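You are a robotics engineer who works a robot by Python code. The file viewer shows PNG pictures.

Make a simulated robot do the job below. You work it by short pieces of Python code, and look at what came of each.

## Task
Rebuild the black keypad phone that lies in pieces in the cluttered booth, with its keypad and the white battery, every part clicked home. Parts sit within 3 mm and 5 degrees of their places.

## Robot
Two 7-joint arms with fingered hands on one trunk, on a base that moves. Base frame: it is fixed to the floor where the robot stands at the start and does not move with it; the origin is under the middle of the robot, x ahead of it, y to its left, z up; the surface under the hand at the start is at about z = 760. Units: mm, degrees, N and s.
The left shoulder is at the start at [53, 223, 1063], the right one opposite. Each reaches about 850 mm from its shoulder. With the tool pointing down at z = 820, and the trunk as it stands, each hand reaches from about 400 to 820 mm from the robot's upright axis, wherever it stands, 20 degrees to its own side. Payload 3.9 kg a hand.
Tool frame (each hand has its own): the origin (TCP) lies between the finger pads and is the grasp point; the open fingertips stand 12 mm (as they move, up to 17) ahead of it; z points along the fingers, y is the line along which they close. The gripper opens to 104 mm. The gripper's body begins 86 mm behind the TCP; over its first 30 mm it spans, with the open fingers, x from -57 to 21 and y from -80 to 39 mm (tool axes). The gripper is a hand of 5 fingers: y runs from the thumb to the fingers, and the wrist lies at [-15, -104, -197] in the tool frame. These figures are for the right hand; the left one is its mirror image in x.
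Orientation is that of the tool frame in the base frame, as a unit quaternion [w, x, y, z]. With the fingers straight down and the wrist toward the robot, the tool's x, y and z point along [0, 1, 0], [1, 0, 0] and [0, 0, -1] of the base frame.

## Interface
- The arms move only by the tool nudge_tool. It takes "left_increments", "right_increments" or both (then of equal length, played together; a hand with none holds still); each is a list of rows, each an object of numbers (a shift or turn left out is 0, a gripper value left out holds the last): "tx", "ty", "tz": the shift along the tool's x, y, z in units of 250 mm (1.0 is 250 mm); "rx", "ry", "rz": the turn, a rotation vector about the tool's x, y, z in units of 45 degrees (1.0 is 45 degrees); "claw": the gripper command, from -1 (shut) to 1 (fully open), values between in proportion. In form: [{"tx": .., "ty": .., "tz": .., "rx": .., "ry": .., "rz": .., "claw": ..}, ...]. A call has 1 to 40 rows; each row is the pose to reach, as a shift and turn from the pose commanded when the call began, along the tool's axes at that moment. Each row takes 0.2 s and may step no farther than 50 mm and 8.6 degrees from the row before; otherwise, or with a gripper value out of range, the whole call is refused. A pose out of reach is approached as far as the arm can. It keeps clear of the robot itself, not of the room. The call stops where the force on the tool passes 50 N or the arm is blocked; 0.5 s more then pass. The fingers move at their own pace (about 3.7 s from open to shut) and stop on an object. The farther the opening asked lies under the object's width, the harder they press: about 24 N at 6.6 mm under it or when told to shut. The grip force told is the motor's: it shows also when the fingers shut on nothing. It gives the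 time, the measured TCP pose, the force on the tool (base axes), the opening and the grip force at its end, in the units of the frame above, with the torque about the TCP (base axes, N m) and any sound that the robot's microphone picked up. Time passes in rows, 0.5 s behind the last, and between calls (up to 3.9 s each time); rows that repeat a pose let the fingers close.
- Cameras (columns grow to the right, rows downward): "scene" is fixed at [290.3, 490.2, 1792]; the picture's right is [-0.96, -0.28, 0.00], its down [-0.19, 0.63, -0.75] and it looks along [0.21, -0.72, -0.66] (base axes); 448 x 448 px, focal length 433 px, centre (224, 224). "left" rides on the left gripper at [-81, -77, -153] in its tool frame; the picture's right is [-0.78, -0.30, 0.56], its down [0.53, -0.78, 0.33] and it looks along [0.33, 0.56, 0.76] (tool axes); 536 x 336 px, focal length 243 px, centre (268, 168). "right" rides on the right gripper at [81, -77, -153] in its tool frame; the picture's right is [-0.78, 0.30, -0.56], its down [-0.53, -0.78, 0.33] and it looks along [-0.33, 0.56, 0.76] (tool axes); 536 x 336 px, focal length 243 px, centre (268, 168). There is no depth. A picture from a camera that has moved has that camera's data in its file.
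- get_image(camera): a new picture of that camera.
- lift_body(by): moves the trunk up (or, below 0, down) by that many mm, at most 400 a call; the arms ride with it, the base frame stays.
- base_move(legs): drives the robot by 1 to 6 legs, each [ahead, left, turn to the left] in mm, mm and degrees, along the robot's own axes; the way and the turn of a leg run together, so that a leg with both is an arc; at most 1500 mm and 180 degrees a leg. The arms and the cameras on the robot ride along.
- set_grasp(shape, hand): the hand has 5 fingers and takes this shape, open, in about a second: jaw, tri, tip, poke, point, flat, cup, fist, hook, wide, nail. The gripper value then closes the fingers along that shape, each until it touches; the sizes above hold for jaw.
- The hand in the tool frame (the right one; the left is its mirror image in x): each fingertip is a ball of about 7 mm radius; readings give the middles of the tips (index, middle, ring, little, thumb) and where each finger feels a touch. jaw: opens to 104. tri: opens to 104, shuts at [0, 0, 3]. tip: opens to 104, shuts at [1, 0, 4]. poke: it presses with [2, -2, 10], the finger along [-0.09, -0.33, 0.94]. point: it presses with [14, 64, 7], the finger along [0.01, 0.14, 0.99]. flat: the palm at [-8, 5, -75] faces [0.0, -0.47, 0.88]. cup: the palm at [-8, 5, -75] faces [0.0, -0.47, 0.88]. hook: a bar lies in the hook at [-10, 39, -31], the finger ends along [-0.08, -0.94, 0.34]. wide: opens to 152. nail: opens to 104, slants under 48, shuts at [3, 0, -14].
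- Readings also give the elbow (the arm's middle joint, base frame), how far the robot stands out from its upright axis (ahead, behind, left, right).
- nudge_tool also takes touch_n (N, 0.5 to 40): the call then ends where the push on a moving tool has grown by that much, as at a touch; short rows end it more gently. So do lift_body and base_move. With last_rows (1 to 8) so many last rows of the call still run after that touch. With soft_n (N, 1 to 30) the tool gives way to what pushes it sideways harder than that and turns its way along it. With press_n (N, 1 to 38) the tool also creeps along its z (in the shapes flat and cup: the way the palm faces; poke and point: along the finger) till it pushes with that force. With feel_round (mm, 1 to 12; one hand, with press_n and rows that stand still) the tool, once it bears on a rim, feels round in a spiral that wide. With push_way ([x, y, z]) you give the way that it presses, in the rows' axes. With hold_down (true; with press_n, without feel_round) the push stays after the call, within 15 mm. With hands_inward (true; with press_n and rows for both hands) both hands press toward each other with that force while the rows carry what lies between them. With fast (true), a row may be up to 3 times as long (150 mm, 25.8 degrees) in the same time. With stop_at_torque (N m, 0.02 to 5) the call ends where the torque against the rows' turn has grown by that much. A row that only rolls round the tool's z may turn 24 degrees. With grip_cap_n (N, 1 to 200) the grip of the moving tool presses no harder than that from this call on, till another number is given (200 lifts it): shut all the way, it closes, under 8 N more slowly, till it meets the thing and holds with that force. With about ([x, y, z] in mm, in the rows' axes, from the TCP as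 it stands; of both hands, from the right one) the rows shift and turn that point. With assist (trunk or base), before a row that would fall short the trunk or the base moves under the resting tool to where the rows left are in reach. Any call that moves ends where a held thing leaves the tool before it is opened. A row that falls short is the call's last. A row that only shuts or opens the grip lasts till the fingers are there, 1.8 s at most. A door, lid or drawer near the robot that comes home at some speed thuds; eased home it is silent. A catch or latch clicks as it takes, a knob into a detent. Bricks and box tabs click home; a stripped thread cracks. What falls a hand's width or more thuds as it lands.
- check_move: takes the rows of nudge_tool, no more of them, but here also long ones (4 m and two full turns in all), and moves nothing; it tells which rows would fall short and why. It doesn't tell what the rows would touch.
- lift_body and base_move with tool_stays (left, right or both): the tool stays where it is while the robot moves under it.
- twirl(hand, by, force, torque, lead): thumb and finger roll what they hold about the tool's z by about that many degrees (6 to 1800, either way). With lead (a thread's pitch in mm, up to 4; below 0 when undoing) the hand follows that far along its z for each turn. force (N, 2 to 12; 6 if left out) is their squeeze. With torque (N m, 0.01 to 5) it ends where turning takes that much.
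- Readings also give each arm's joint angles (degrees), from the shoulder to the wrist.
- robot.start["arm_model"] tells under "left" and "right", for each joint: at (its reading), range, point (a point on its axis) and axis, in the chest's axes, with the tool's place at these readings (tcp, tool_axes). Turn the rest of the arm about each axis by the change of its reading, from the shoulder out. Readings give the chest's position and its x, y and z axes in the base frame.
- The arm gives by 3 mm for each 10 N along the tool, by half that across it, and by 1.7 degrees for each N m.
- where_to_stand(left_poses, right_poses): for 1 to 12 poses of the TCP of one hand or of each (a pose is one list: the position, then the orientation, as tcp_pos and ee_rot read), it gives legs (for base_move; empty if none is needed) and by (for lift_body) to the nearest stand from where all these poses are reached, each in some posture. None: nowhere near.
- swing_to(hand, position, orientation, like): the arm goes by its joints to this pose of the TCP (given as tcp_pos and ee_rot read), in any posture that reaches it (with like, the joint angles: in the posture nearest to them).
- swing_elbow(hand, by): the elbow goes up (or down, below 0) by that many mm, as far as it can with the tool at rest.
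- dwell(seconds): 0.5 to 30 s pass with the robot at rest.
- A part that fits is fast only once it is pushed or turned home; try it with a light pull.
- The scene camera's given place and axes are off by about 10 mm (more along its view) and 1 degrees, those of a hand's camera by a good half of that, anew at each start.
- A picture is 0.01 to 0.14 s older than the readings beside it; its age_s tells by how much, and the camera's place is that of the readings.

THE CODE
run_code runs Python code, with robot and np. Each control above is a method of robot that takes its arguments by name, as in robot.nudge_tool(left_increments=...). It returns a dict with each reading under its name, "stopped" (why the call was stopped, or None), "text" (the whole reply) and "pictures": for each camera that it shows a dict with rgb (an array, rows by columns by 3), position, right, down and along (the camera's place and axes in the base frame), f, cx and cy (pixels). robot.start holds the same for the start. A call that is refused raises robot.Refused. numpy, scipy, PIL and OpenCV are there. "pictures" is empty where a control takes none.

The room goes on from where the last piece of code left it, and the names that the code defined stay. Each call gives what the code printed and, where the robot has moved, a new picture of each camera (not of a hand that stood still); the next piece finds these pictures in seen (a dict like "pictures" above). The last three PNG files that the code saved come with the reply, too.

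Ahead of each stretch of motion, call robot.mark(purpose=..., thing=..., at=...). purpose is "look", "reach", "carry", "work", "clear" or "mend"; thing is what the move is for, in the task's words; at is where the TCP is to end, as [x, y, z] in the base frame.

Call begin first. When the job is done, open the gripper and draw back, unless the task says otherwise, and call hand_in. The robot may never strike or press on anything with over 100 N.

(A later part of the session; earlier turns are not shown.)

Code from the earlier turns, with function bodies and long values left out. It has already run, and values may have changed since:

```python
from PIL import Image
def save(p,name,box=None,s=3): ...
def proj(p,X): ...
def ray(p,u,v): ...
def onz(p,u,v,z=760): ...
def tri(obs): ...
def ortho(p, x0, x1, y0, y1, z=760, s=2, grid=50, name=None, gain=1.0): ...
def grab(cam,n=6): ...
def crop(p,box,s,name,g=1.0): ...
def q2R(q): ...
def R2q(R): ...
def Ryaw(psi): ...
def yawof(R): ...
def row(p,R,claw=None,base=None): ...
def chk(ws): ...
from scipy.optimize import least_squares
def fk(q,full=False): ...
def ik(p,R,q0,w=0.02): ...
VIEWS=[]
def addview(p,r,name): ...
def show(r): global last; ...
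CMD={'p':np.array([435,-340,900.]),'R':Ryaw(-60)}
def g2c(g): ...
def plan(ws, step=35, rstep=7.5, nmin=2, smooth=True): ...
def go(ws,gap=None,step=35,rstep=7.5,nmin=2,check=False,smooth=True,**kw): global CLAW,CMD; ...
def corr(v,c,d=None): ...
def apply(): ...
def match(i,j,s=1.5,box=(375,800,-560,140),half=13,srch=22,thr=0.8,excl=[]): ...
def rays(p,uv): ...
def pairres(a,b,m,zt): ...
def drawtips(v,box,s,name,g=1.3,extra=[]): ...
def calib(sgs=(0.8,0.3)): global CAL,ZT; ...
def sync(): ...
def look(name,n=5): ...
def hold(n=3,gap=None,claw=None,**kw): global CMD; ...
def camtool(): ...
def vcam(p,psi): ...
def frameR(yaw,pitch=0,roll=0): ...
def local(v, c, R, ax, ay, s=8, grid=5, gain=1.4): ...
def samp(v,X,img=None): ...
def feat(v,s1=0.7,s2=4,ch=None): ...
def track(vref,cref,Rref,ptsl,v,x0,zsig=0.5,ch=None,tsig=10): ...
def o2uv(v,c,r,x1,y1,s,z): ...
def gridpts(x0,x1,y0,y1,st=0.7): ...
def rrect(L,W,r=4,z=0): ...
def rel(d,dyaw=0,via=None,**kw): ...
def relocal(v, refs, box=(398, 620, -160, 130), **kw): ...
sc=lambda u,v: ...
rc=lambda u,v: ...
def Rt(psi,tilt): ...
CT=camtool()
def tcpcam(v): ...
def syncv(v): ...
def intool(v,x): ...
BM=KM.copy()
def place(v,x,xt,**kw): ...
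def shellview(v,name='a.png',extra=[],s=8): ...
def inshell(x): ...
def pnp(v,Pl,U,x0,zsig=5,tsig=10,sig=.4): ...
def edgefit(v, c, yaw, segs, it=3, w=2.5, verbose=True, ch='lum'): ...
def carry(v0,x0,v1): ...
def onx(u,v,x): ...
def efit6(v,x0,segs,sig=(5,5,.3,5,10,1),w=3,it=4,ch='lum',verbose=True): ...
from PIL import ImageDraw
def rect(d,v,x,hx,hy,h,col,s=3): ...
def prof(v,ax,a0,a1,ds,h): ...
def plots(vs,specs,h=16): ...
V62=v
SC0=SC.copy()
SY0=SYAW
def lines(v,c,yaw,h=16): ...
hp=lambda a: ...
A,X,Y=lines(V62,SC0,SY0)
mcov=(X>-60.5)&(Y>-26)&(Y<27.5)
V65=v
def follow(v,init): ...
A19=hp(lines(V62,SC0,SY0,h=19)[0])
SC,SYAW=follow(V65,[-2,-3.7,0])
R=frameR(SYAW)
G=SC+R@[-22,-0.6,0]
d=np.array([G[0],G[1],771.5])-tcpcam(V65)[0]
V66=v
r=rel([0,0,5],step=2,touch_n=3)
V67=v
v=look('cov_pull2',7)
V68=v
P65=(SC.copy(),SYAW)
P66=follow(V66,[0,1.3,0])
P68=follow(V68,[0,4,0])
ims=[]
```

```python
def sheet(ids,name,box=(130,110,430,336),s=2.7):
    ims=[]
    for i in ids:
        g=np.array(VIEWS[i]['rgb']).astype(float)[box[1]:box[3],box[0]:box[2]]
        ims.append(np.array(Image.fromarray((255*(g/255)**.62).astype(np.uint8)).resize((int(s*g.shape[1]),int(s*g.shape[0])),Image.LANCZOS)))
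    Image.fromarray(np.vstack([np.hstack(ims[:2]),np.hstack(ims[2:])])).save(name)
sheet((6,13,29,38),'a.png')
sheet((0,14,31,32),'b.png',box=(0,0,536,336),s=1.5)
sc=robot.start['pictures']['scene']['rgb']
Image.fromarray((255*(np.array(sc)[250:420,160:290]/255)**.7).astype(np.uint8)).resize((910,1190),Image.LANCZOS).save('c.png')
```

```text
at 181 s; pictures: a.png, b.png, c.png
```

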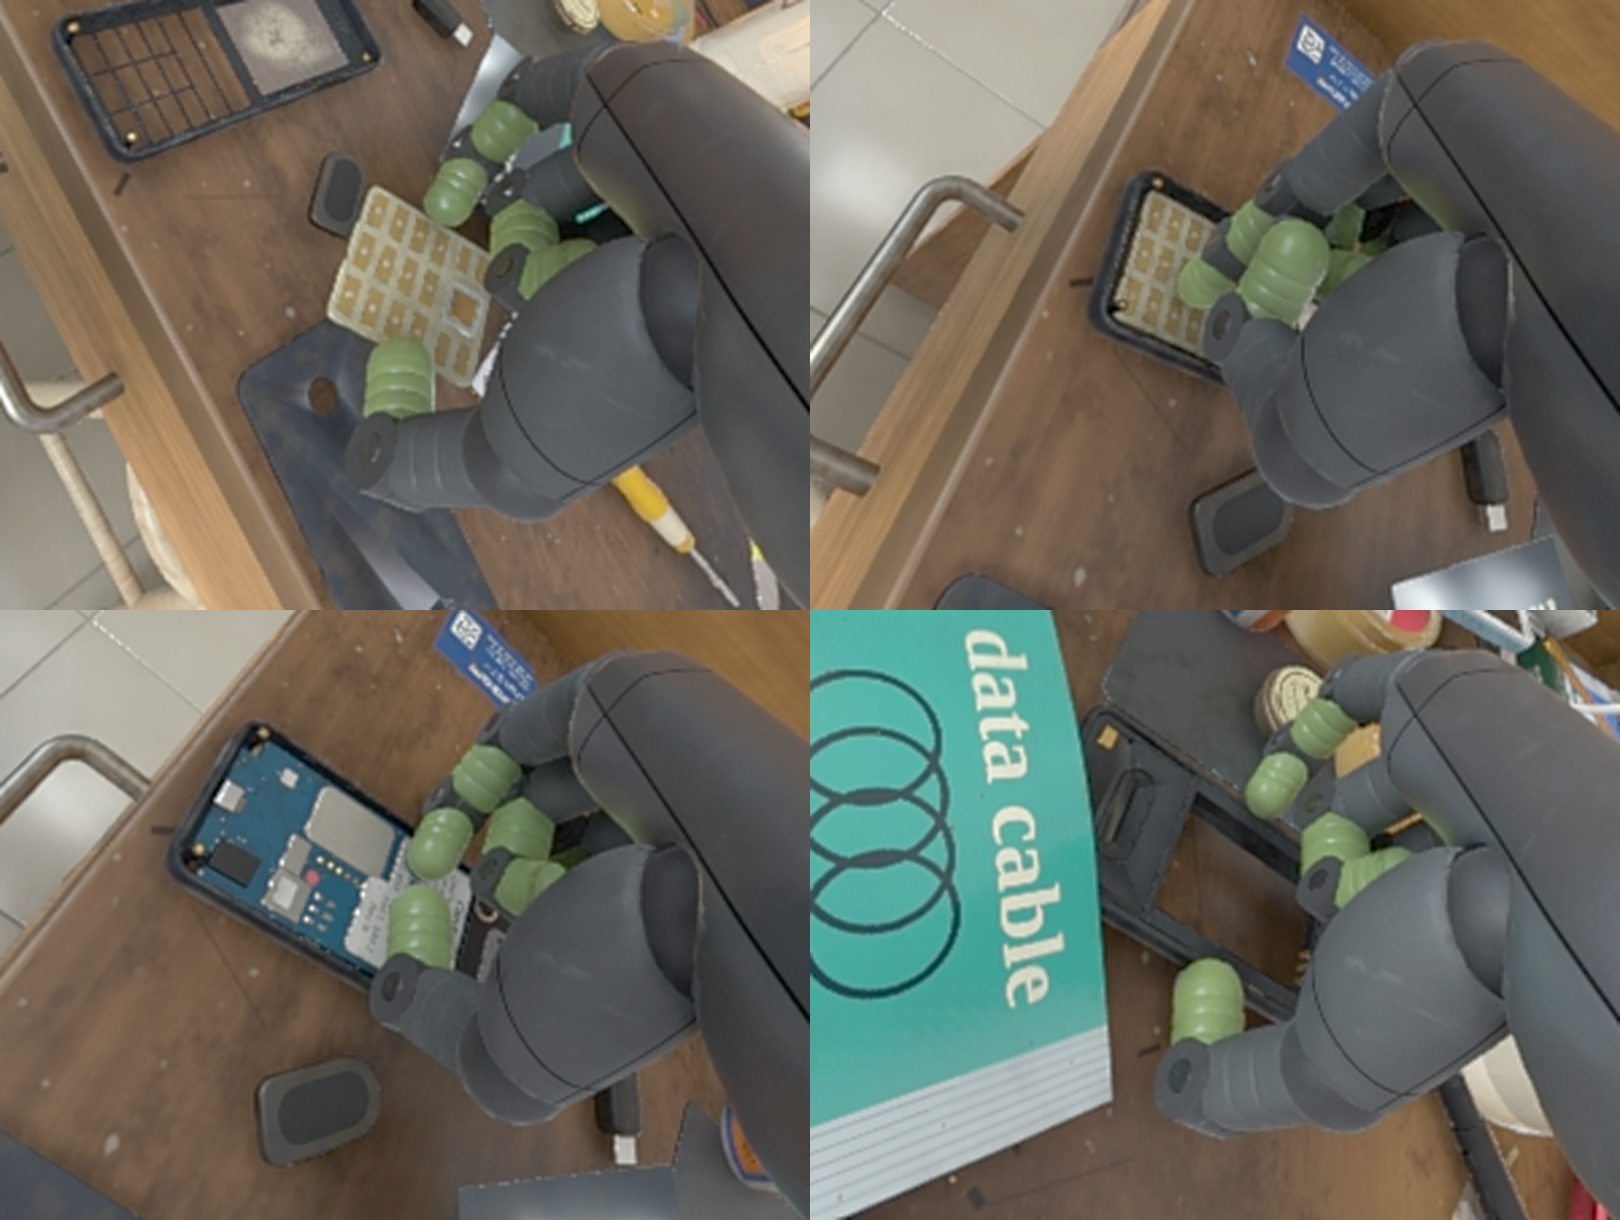

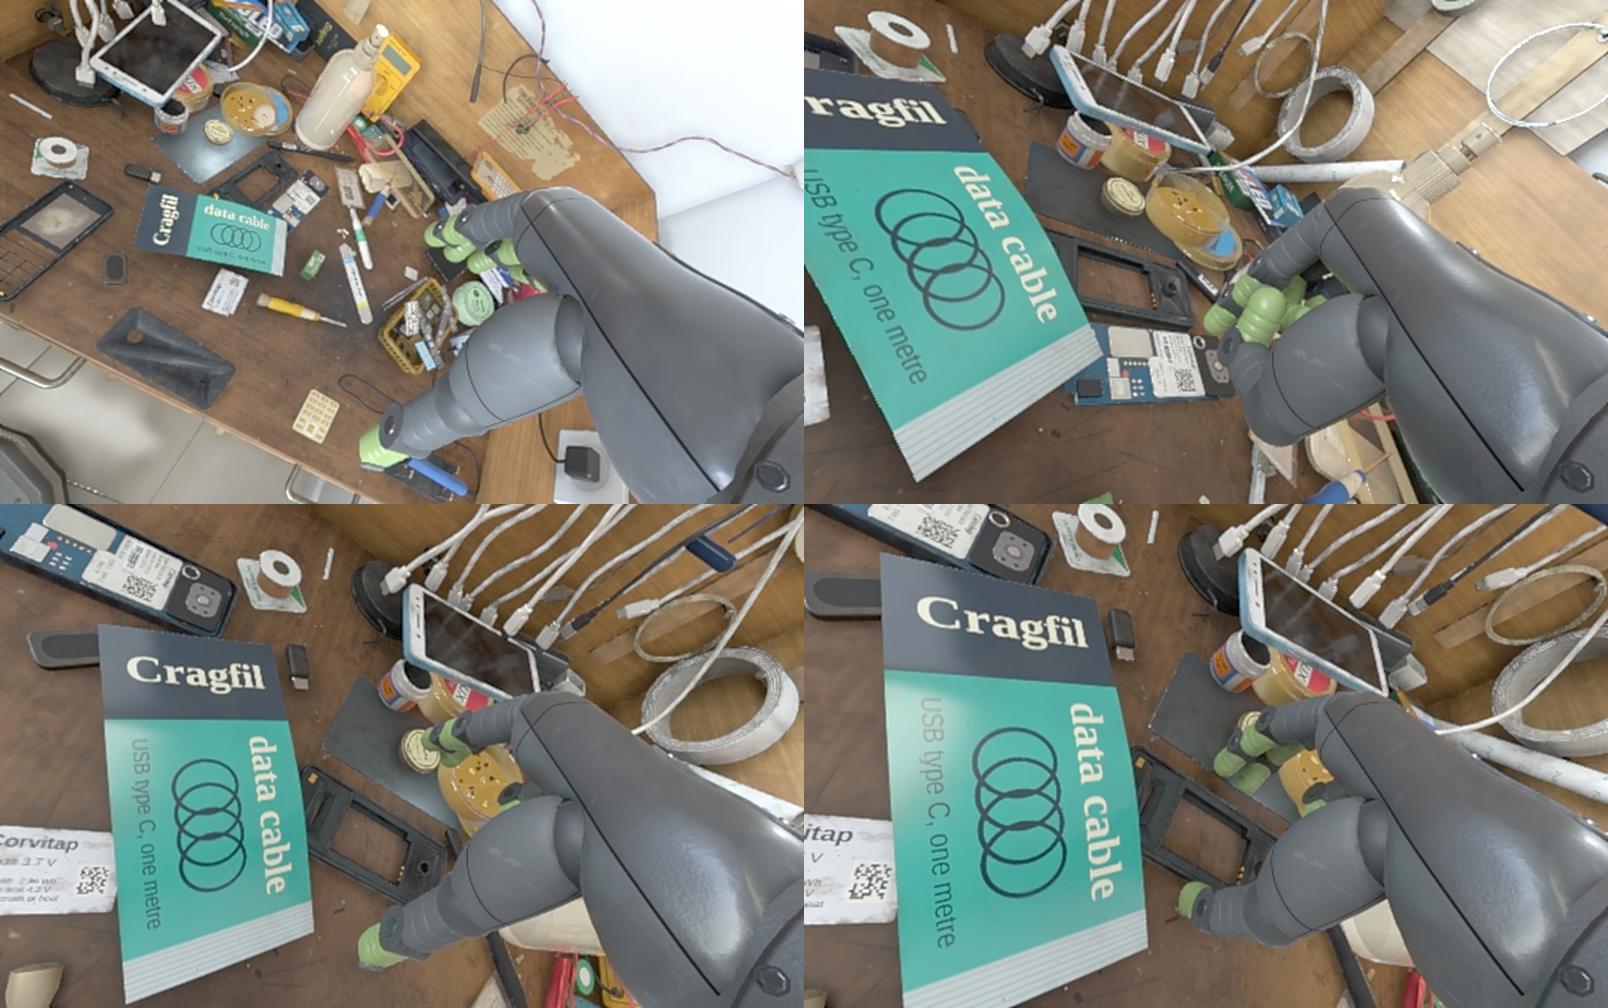

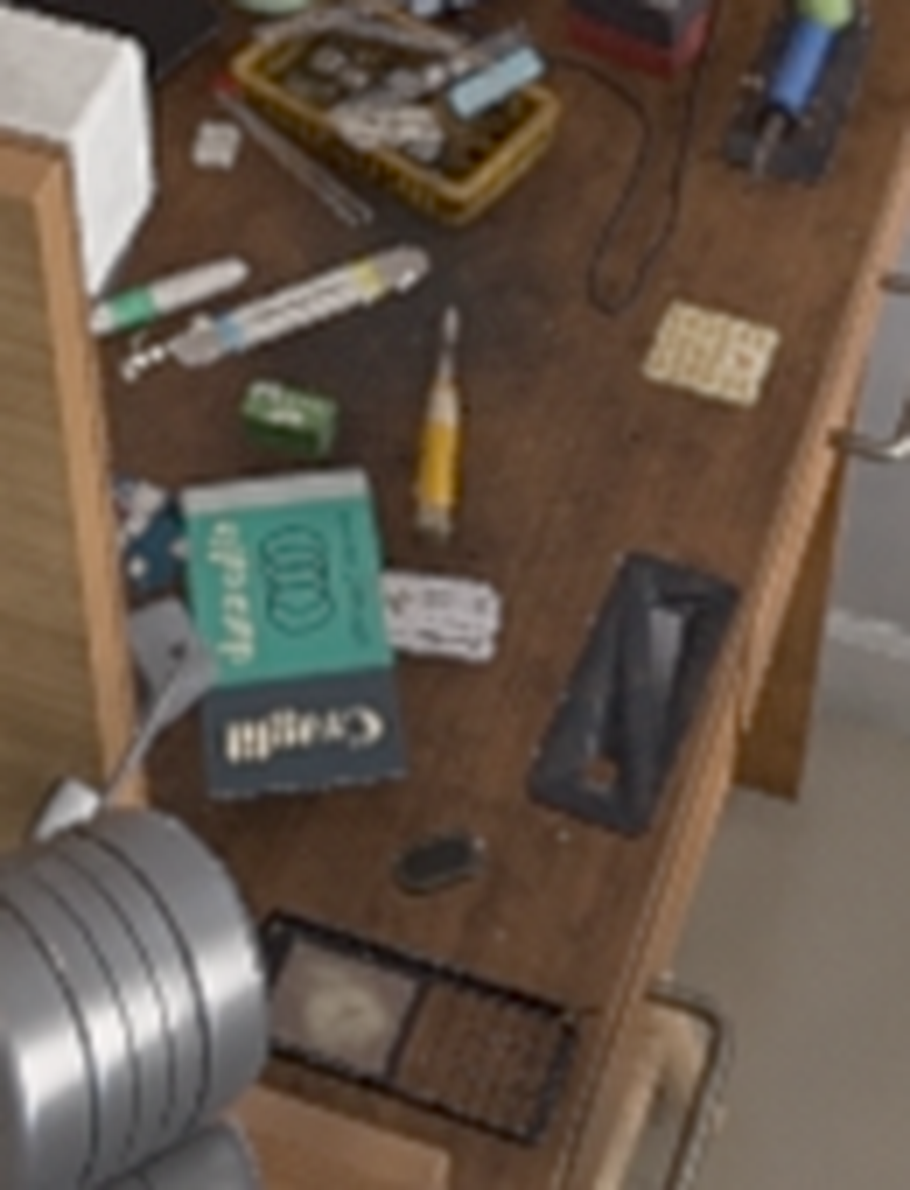

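```python
SC,SYAW=P68;R=frameR(SYAW)
def camat(p,Rr):
    M=Rr@CT[1];return dict(position=np.array(p)+Rr@CT[0],right=M[:,0],down=M[:,1],along=M[:,2],**{k:V68[k] for k in('f','cx','cy')})
im=Image.fromarray(np.array(V65['rgb']).astype(np.uint8)).resize((1072,672));d=ImageDraw.Draw(im)
for (p,y),c in zip([([440,-150,880],60),([430,-130,860],45),([420,-130,870],30),([450,-140,870],80)],('red','lime','cyan','yellow')):
    w=camat(p,Ryaw(y));rect(d,w,np.r_[SC,SYAW,0,0],60.5,25.5,19,c,s=2);print(c,w['position'].round())
im.save('a.png')
print(CMD['p'])
go([(CMD['p']+[0,0,25],CMD['R']),(np.array([438,-70,835.]),92),(np.array([420,-130,870.]),40)],gap=104,check=True)
```

```text
red [ 322. -174. 1030.]
lime [ 310. -123. 1010.]
cyan [ 306.  -92. 1020.]
yellow [ 348. -203. 1020.]
[444.4 -59.8 777.3]
10 every row is in reach
right fingertips at the last pose, as now bent (base frame): [[424.0, -122.0, 883.0], [424.0, -139.0, 917.0], [431.0, -153.0, 926.0], [438.0, -164.0, 932.0], [410.0, -137.0, 885.0]]
at 181 s; pictures: scene, a.png
```

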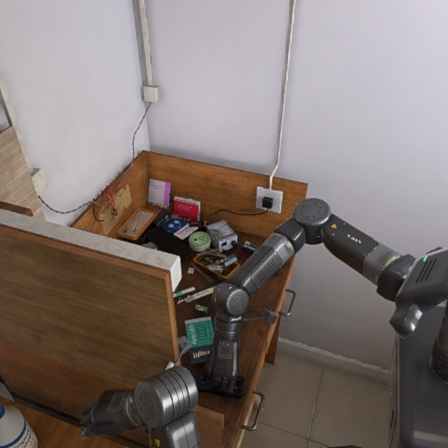

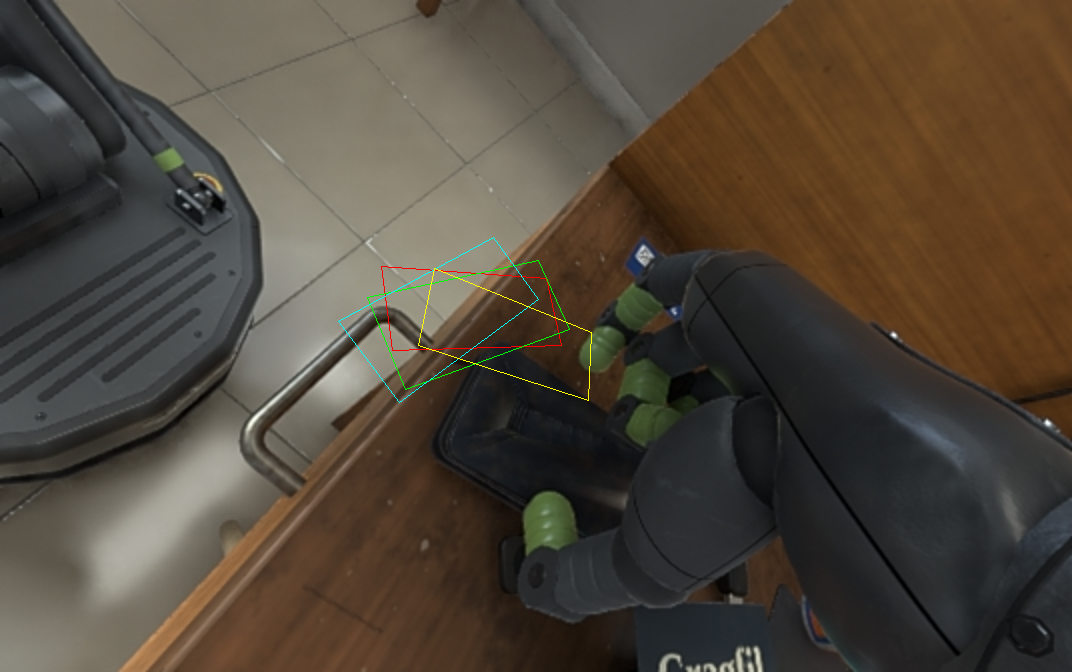

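```python
robot.mark(purpose="clear",thing="black keypad phone",at=[420,-155,885])
ws=[(CMD['p']+[0,0,28],CMD['R']),(np.array([438,-70,840.]),94),(np.array([420,-155,885.]),55)]
pl=plan(ws,22,6,2,True)
rows=[row(p,Rr,None if p[2]<820 else 1.) for p,Rr in pl]
print([p.round().tolist() for p,_ in pl])
r=robot.nudge_tool(right_increments=rows,grip_cap_n=200);CMD={'p':pl[-1][0],'R':pl[-1][1]};show(r)
```

```text
[[444.0, -60.0, 788.0], [444.0, -61.0, 809.0], [440.0, -67.0, 828.0], [437.0, -75.0, 843.0], [434.0, -88.0, 849.0], [432.0, -100.0, 856.0], [429.0, -113.0, 863.0], [426.0, -125.0, 869.0], [424.0, -138.0, 876.0], [421.0, -150.0, 882.0], [420.0, -155.0, 885.0]]
stopped: None | t 184.0 tcp [421.0, -156.4, 884.8] yaw 55.0 zdir [ 0.007 -0.004 -1.   ] F [0.2, 1.0, 0.0] M [0.02, 0.02, -0.02] gap 100.3 grip 0.1
    right_fingertips: [[0.0, 54.2, 4.2], [-8.8, -4.3, -46.9], [-25.2, -7.1, -56.1], [-36.9, -8.6, -62.1], [0.0, -58.2, 2.2]]
    right_joint angles: [123.9, 61.9, -114.1, 127.0, 91.6, -45.2, 10.0]
    right_elbow: [214.1, -505.9, 1123.4]
    right joints allow a turn about the tool's z of: [170.0, -190.0]
    trunk travel left (down, up): [-183.0, 208.0]
    robot x, y, heading: [-1.5, 0.7, 0.1]
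    chest position: [16.6, -0.1, 1065.6]
    left [573.3, 188.7, 987.0] [0.3, -0.7, 0.2]
at 184 s; pictures: scene, right
```

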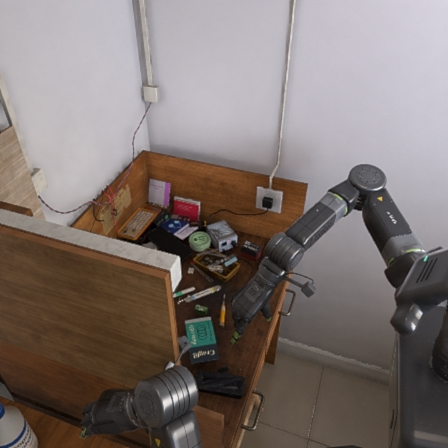

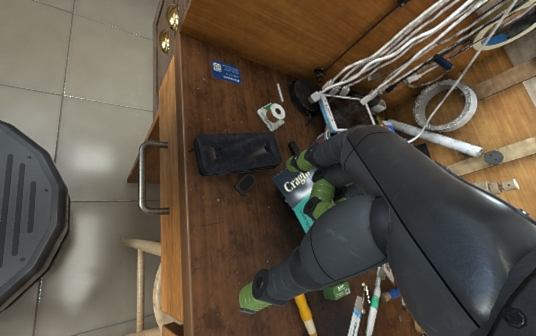

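```python
v=look('final',11);V69=v
crop(v,(180,115,300,205),11,'a.png',2.2)
ims=[local(v,SC+[0,0,h],frameR(SYAW),(-75,72),(-40,36),s=6,gain=3,grid=25) for h in (8.8,19)]
Image.fromarray(np.hstack(ims)).save('b.png')
s1=np.array(grab('scene',7)['rgb']).astype(float);s0=np.array(robot.start['pictures']['scene']['rgb']).astype(float)
f=lambda s:np.array(Image.fromarray((255*(s[170:420,110:290]/255)**.7).astype(np.uint8)).resize((720,1000),Image.LANCZOS))
Image.fromarray(np.hstack([f(s0),f(s1)])).save('c.png')
R=frameR(SYAW)
for a0 in(-50,-30,-10,10,30):
    ds=np.arange(-34,-19,.1);p=prof(v,1,a0,a0+20,ds,16)
    print(a0,[(round(float(ds[i]),1),'+' if p[i]>p[i-1] else '-') for i in range(1,len(p)-1) if (p[i]-p[i-1])*(p[i+1]-p[i])<0])
```

```text
-50 [(-33.7, '+'), (-31.2, '-'), (-29.5, '+'), (-28.1, '-'), (-26.2, '+'), (-22.1, '-'), (-21.9, '+'), (-21.5, '-'), (-21.3, '+'), (-20.7, '-'), (-20.3, '+'), (-19.5, '-'), (-19.2, '+')]
-30 [(-28.5, '-'), (-27.4, '+'), (-26.6, '-'), (-23.9, '+'), (-22.7, '-'), (-19.7, '+')]
-10 [(-31.8, '-'), (-29.9, '+'), (-28.6, '-'), (-27.4, '+'), (-26.6, '-'), (-23.8, '+'), (-20.0, '-')]
10 [(-31.9, '-'), (-30.4, '+'), (-28.7, '-'), (-27.9, '+'), (-26.6, '-'), (-23.3, '+')]
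30 [(-28.6, '-'), (-28.0, '+'), (-26.7, '-'), (-22.5, '+'), (-19.8, '-')]
at 184 s; pictures: a.png, b.png, c.png
```

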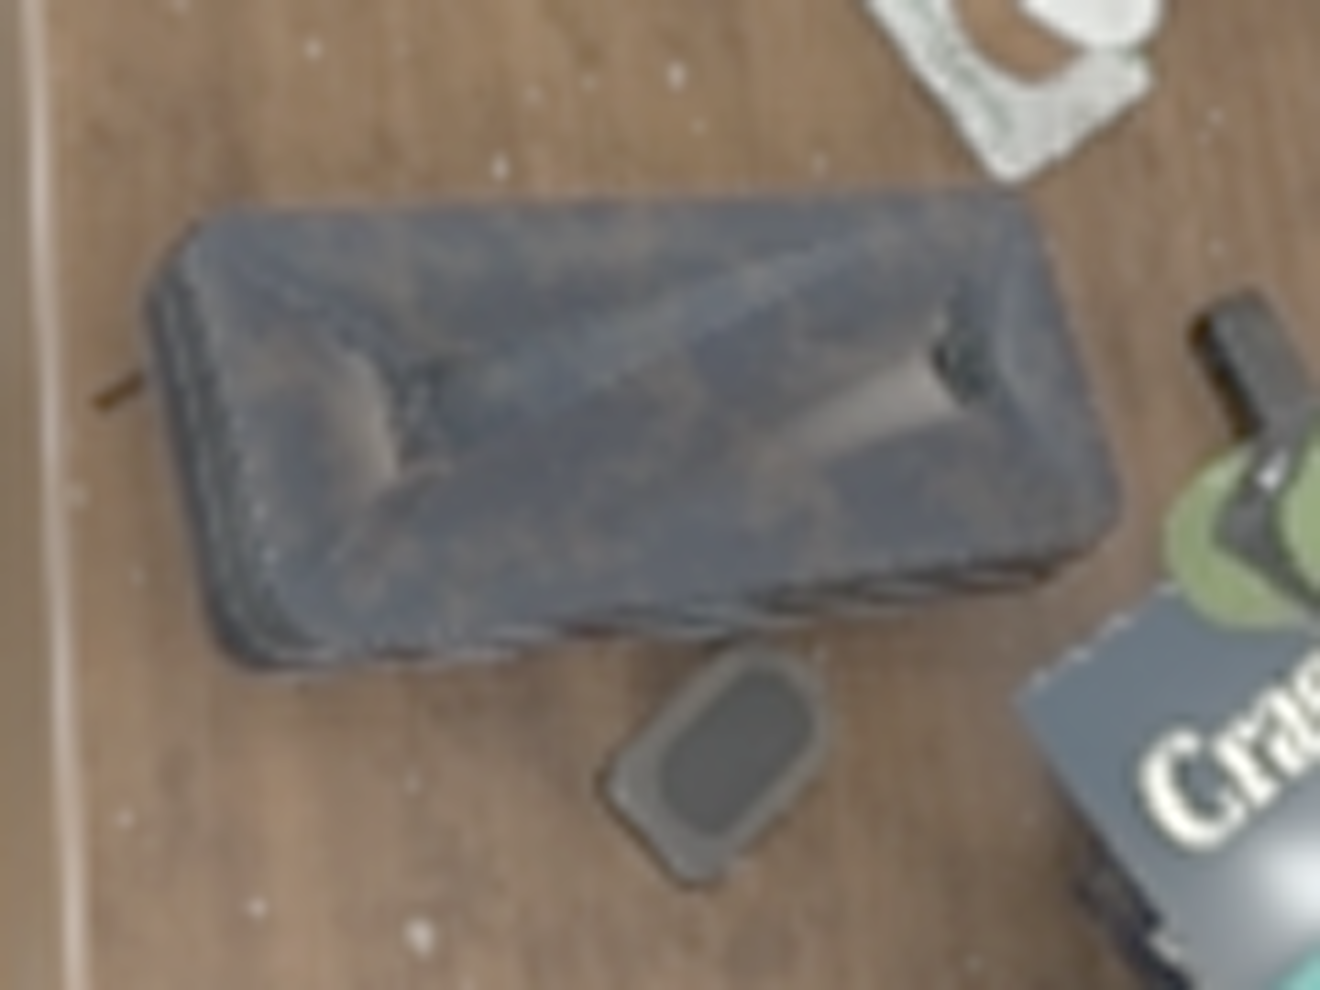

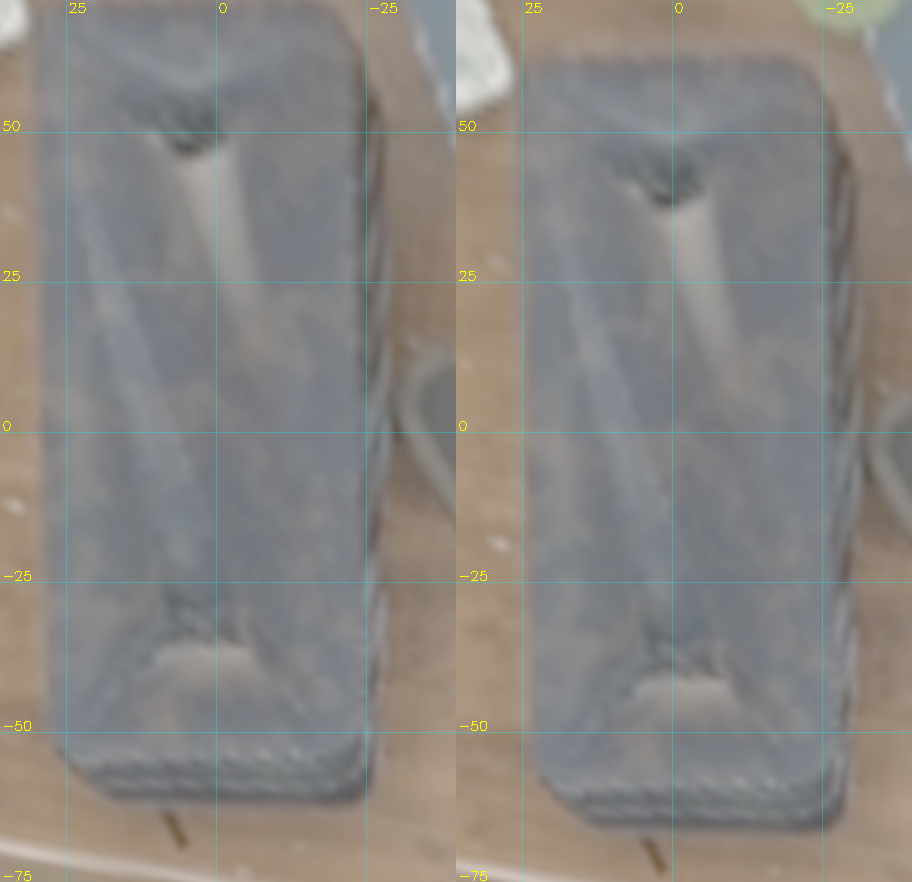

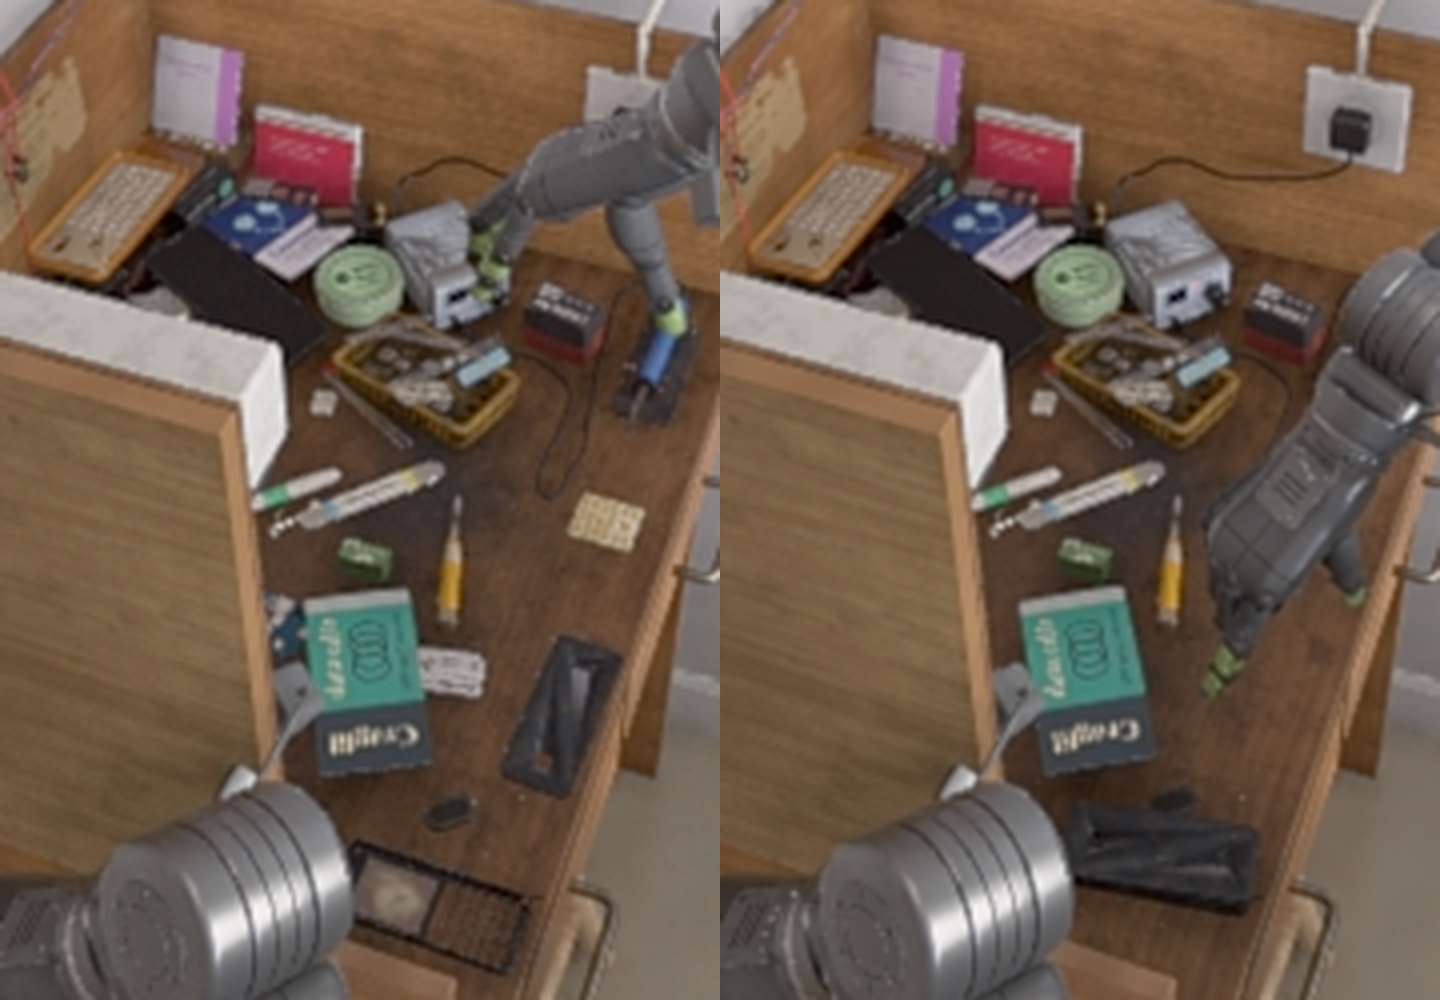

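Request:
hand_in()

```text
Handed in.
```

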